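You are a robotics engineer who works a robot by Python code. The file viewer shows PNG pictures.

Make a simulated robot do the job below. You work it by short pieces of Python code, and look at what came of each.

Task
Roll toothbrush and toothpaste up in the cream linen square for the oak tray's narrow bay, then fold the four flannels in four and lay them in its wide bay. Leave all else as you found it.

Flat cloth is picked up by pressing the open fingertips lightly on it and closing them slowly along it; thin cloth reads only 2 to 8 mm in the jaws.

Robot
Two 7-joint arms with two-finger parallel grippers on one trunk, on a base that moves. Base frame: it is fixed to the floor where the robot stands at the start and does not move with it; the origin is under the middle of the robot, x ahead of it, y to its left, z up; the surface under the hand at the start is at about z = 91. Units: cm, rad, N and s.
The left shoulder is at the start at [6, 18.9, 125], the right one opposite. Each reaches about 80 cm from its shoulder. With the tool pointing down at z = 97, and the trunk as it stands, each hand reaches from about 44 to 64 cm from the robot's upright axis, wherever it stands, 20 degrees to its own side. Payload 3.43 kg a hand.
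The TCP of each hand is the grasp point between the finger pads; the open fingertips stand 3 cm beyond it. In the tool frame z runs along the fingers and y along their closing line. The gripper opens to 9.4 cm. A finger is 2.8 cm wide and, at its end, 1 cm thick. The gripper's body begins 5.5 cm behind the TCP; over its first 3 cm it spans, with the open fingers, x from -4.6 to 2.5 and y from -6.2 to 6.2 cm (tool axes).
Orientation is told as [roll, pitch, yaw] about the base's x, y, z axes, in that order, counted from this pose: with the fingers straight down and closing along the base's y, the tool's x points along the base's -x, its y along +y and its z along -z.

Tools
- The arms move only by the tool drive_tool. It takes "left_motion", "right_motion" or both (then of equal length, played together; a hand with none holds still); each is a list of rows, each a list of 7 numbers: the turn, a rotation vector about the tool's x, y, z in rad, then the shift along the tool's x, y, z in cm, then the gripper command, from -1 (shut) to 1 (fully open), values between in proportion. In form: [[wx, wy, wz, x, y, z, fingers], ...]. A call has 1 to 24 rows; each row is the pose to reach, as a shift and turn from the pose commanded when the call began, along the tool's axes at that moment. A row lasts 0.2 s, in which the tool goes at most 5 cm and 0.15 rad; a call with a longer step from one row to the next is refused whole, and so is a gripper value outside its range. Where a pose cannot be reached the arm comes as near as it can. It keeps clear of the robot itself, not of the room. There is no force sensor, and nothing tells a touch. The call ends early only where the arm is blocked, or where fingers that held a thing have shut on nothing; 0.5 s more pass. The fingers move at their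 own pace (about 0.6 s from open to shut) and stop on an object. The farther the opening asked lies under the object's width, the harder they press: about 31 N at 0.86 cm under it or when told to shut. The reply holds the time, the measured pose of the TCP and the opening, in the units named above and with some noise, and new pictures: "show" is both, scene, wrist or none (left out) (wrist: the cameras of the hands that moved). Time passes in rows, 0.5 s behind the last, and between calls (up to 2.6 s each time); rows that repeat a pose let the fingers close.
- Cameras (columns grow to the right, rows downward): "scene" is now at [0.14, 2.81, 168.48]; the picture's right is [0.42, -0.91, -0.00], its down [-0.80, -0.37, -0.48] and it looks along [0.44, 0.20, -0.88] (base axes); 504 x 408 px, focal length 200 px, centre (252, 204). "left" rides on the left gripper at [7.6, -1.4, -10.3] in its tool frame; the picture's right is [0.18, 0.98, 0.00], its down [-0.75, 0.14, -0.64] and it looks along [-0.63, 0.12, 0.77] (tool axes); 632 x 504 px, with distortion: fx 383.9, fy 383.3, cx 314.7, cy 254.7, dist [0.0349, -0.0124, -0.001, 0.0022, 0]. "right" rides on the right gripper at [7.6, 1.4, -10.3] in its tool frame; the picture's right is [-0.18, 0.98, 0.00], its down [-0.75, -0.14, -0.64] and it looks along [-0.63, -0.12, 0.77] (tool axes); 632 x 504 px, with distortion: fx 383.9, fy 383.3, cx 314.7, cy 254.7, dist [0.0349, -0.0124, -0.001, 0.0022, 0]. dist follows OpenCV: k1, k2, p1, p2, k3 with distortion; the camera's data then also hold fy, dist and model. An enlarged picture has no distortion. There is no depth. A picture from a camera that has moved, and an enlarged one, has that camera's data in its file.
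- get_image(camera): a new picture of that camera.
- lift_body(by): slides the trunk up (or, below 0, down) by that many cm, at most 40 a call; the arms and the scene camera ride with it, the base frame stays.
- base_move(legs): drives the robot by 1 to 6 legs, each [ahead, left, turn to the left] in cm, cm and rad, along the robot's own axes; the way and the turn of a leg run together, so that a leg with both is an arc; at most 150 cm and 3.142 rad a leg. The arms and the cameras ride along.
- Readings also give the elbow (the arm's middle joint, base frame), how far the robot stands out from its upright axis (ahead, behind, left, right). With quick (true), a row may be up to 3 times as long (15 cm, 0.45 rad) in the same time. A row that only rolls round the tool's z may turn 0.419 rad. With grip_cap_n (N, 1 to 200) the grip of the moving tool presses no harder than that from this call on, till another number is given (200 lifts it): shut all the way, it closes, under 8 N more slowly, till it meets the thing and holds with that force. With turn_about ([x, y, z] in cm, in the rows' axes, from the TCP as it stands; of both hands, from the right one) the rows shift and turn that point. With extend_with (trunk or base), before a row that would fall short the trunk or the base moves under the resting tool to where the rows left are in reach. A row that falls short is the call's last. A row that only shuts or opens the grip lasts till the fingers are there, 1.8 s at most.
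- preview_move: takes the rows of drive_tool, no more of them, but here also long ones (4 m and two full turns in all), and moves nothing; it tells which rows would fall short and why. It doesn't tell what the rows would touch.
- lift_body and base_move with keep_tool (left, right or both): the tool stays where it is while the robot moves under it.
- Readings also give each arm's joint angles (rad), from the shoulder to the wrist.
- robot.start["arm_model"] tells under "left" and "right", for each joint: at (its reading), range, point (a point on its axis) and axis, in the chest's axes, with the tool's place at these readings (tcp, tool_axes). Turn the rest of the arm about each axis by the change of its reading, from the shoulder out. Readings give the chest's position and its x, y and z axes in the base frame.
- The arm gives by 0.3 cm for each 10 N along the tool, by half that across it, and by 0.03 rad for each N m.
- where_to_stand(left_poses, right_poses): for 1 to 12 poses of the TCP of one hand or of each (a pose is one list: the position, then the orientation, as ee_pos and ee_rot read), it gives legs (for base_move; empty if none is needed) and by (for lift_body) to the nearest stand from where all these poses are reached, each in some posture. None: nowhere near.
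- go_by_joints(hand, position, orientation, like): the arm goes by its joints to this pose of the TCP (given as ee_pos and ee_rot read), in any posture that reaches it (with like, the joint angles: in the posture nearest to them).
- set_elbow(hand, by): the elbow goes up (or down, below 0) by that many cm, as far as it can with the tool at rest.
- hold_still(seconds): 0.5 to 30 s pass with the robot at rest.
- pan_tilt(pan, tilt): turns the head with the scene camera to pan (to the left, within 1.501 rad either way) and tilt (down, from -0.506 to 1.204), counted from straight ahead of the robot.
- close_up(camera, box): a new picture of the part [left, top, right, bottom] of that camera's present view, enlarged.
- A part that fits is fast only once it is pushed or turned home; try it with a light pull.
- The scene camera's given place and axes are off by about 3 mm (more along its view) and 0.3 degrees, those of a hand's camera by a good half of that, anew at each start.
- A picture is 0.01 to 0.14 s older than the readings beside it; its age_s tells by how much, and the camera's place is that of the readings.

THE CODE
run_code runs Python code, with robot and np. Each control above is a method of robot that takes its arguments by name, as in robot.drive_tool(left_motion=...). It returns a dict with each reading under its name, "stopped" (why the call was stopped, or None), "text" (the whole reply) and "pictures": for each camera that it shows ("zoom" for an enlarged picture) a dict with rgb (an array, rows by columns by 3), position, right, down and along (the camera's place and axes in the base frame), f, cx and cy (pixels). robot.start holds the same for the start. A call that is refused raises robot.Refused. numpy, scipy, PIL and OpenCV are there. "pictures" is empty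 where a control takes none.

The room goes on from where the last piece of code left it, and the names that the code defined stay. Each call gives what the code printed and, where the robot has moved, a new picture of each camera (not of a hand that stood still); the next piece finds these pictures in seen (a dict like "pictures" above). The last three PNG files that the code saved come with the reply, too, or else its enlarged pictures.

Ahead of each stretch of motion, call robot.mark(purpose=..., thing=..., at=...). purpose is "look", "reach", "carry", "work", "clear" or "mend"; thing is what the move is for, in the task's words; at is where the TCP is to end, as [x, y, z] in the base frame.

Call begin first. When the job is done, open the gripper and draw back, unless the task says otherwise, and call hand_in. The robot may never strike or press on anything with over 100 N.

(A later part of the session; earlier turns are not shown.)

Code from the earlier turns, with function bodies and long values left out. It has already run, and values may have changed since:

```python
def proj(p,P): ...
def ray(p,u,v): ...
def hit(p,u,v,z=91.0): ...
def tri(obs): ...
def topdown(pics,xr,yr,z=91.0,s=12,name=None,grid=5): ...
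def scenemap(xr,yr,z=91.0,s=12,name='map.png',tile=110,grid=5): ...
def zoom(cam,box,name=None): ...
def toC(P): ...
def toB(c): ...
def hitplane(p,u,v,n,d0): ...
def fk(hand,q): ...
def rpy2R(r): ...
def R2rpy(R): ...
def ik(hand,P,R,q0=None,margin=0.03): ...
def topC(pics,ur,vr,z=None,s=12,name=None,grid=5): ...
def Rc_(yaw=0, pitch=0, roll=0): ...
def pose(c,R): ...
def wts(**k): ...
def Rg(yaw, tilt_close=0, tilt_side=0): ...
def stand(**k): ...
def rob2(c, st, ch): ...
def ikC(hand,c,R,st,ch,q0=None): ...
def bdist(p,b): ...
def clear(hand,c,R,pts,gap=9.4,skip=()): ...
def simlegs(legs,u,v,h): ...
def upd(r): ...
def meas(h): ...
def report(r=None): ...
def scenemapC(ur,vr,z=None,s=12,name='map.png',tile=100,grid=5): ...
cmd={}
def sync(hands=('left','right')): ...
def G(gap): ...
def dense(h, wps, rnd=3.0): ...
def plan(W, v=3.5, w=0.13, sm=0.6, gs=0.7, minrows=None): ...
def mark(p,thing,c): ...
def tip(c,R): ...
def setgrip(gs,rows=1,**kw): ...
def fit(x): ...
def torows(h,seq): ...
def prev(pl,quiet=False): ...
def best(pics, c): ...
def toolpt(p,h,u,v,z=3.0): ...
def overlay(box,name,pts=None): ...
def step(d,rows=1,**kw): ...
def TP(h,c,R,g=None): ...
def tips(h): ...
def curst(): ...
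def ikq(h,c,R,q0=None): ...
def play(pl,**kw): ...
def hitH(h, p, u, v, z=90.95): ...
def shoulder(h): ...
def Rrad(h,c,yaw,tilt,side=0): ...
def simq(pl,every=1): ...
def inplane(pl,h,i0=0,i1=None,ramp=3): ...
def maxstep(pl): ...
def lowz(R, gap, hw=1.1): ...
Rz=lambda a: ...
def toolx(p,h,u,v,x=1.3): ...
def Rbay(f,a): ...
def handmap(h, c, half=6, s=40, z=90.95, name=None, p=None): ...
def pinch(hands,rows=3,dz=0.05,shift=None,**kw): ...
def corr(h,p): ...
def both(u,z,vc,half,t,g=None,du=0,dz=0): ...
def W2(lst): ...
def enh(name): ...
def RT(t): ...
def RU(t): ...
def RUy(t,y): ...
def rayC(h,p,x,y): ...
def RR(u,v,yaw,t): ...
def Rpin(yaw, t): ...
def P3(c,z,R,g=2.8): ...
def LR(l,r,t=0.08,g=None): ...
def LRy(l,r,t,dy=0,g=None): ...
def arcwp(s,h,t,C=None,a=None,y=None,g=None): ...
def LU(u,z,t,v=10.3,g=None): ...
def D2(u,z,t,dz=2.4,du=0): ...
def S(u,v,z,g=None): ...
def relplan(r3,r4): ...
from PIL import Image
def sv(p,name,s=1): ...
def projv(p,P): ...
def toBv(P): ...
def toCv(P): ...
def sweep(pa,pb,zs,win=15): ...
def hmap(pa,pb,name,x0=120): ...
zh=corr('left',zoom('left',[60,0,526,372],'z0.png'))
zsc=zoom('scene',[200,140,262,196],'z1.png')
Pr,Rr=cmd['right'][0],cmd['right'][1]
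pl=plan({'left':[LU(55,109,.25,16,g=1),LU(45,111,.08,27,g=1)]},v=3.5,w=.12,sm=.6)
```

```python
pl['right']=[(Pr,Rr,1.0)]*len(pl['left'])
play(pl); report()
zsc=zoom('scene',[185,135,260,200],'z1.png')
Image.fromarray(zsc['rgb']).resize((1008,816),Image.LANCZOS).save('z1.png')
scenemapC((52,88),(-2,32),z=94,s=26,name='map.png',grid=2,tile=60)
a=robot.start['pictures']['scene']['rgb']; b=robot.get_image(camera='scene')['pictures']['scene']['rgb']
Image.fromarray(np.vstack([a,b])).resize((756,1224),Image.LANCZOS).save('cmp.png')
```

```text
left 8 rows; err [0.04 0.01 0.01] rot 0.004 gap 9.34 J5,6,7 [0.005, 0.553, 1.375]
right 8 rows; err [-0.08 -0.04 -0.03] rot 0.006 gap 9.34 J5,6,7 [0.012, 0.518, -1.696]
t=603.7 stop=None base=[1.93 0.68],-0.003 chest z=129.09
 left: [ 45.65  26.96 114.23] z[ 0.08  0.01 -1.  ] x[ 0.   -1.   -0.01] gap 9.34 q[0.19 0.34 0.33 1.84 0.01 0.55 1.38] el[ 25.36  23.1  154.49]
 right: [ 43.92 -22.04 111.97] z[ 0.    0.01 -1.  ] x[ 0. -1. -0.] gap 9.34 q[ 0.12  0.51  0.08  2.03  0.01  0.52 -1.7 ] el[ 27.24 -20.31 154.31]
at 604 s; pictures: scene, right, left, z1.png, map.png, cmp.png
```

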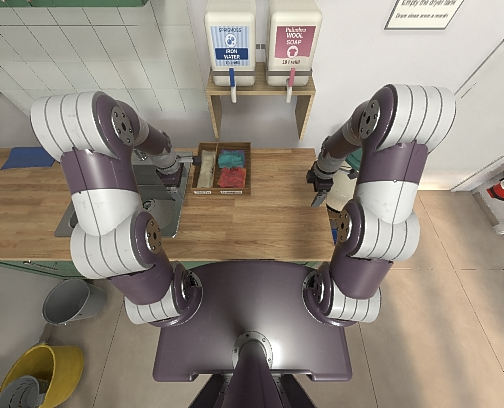

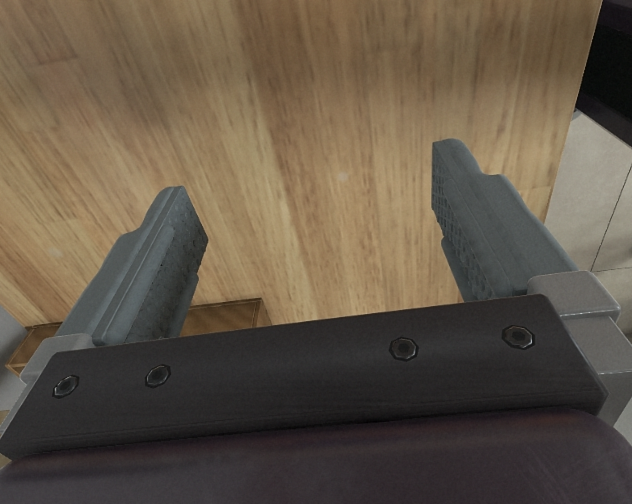

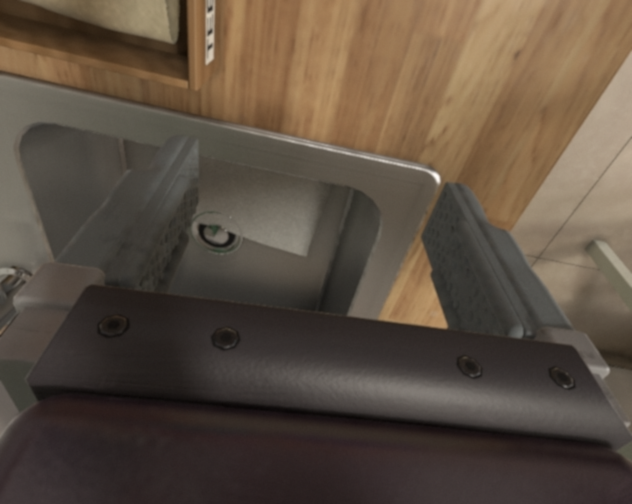

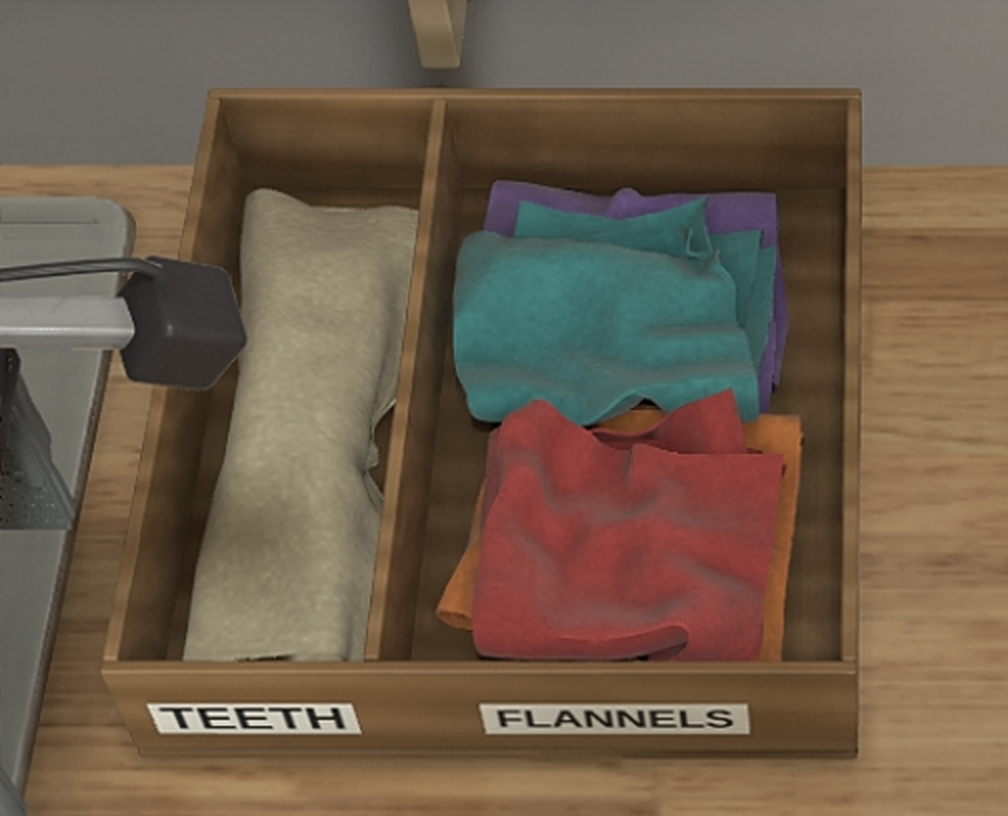

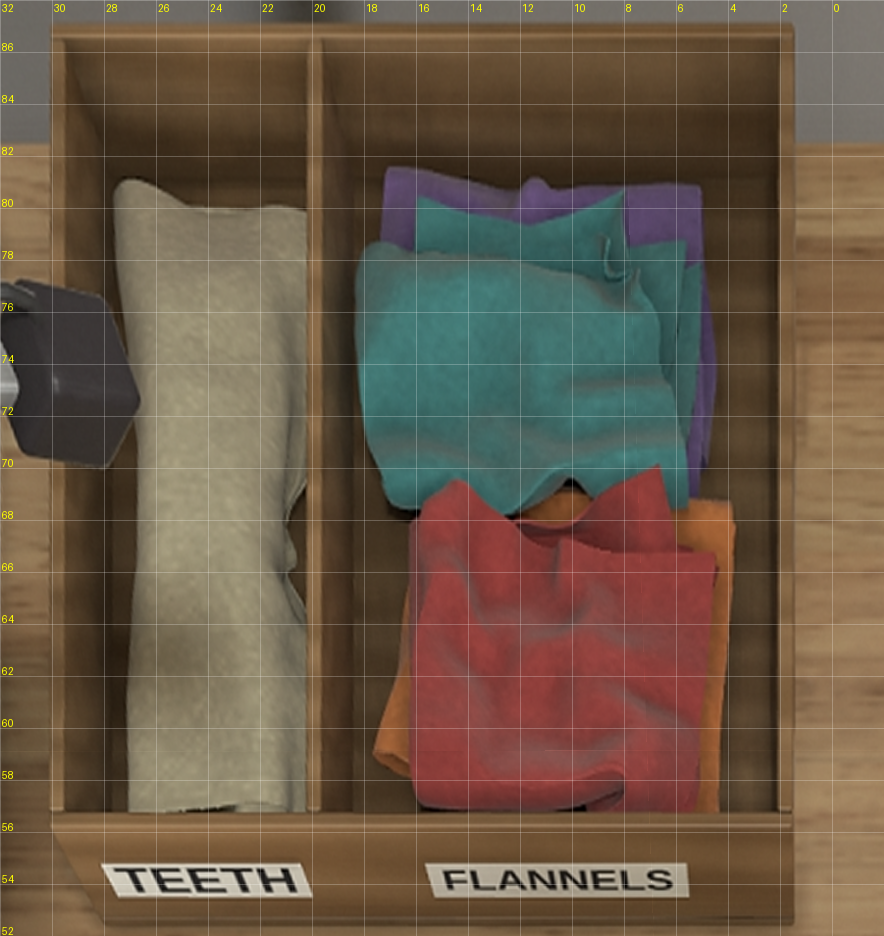

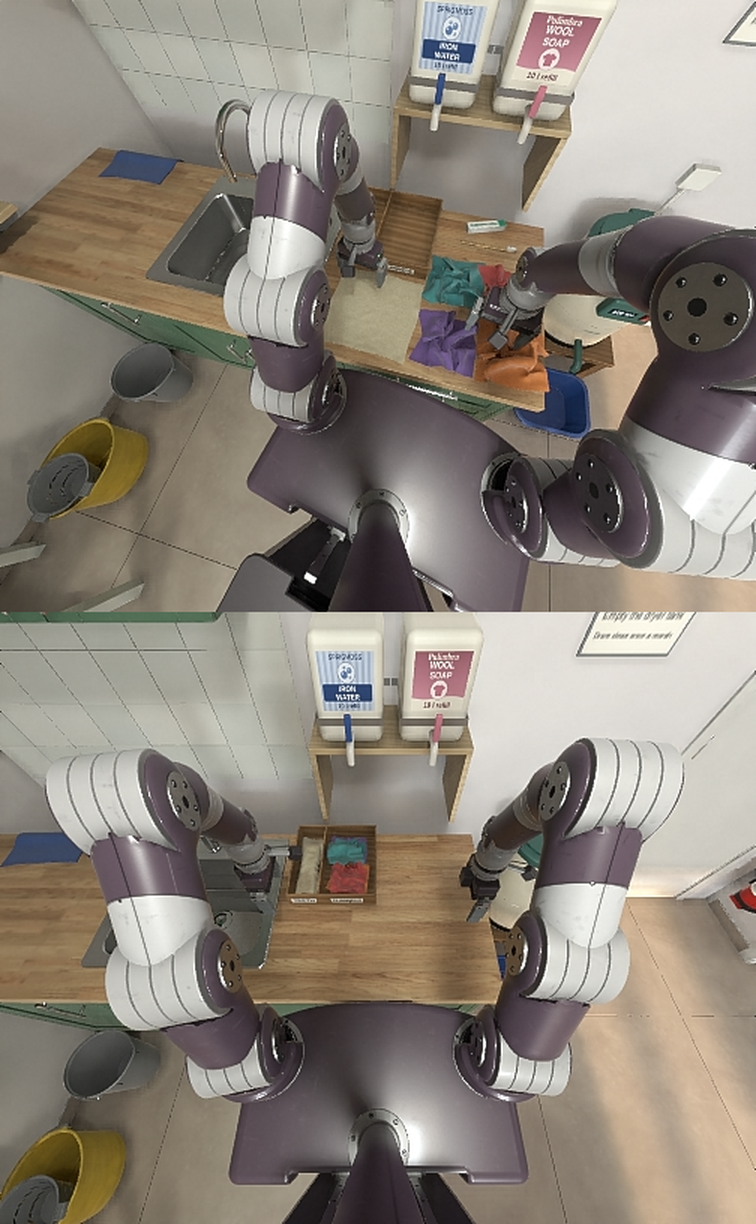

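```python
z_=zoom('left',[150,130,400,330],'z0.png')
z_=zoom('left',[60,0,230,100],'z1.png')
z_=zoom('scene',[195,40,325,150],'z2.png')
```

```text
at 604 s; pictures: z0.png, z1.png, z2.png
```

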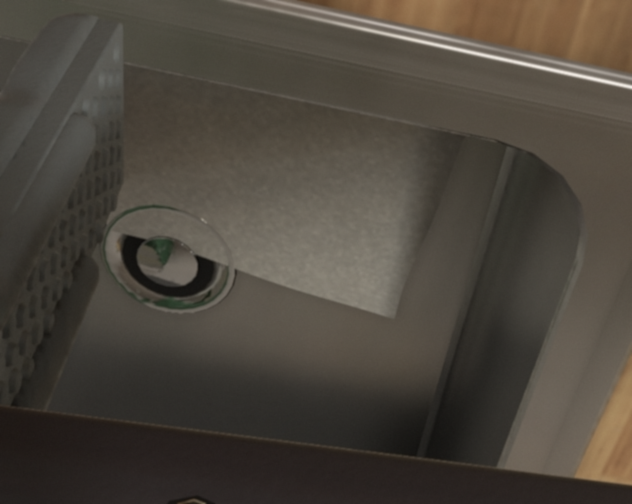

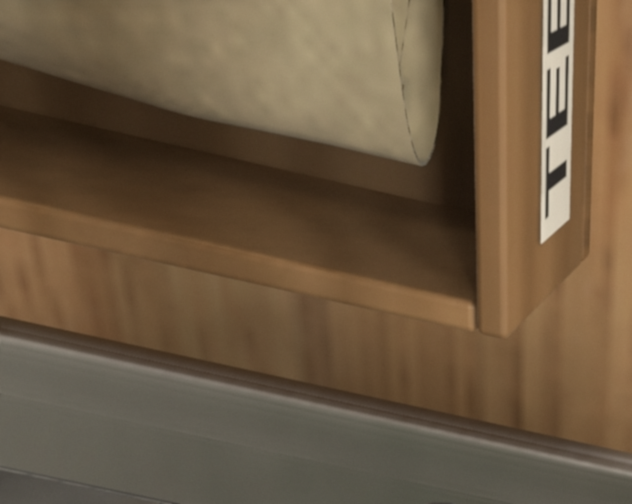

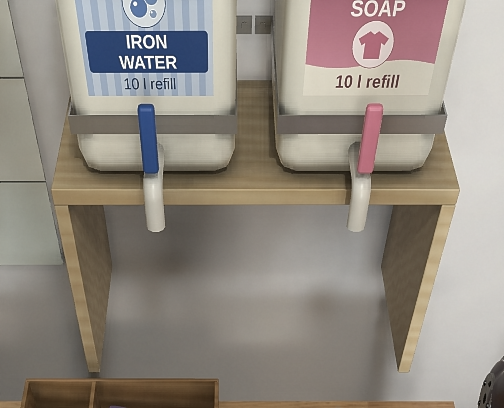

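Request:
hand_in()

```text
Handed in.
```

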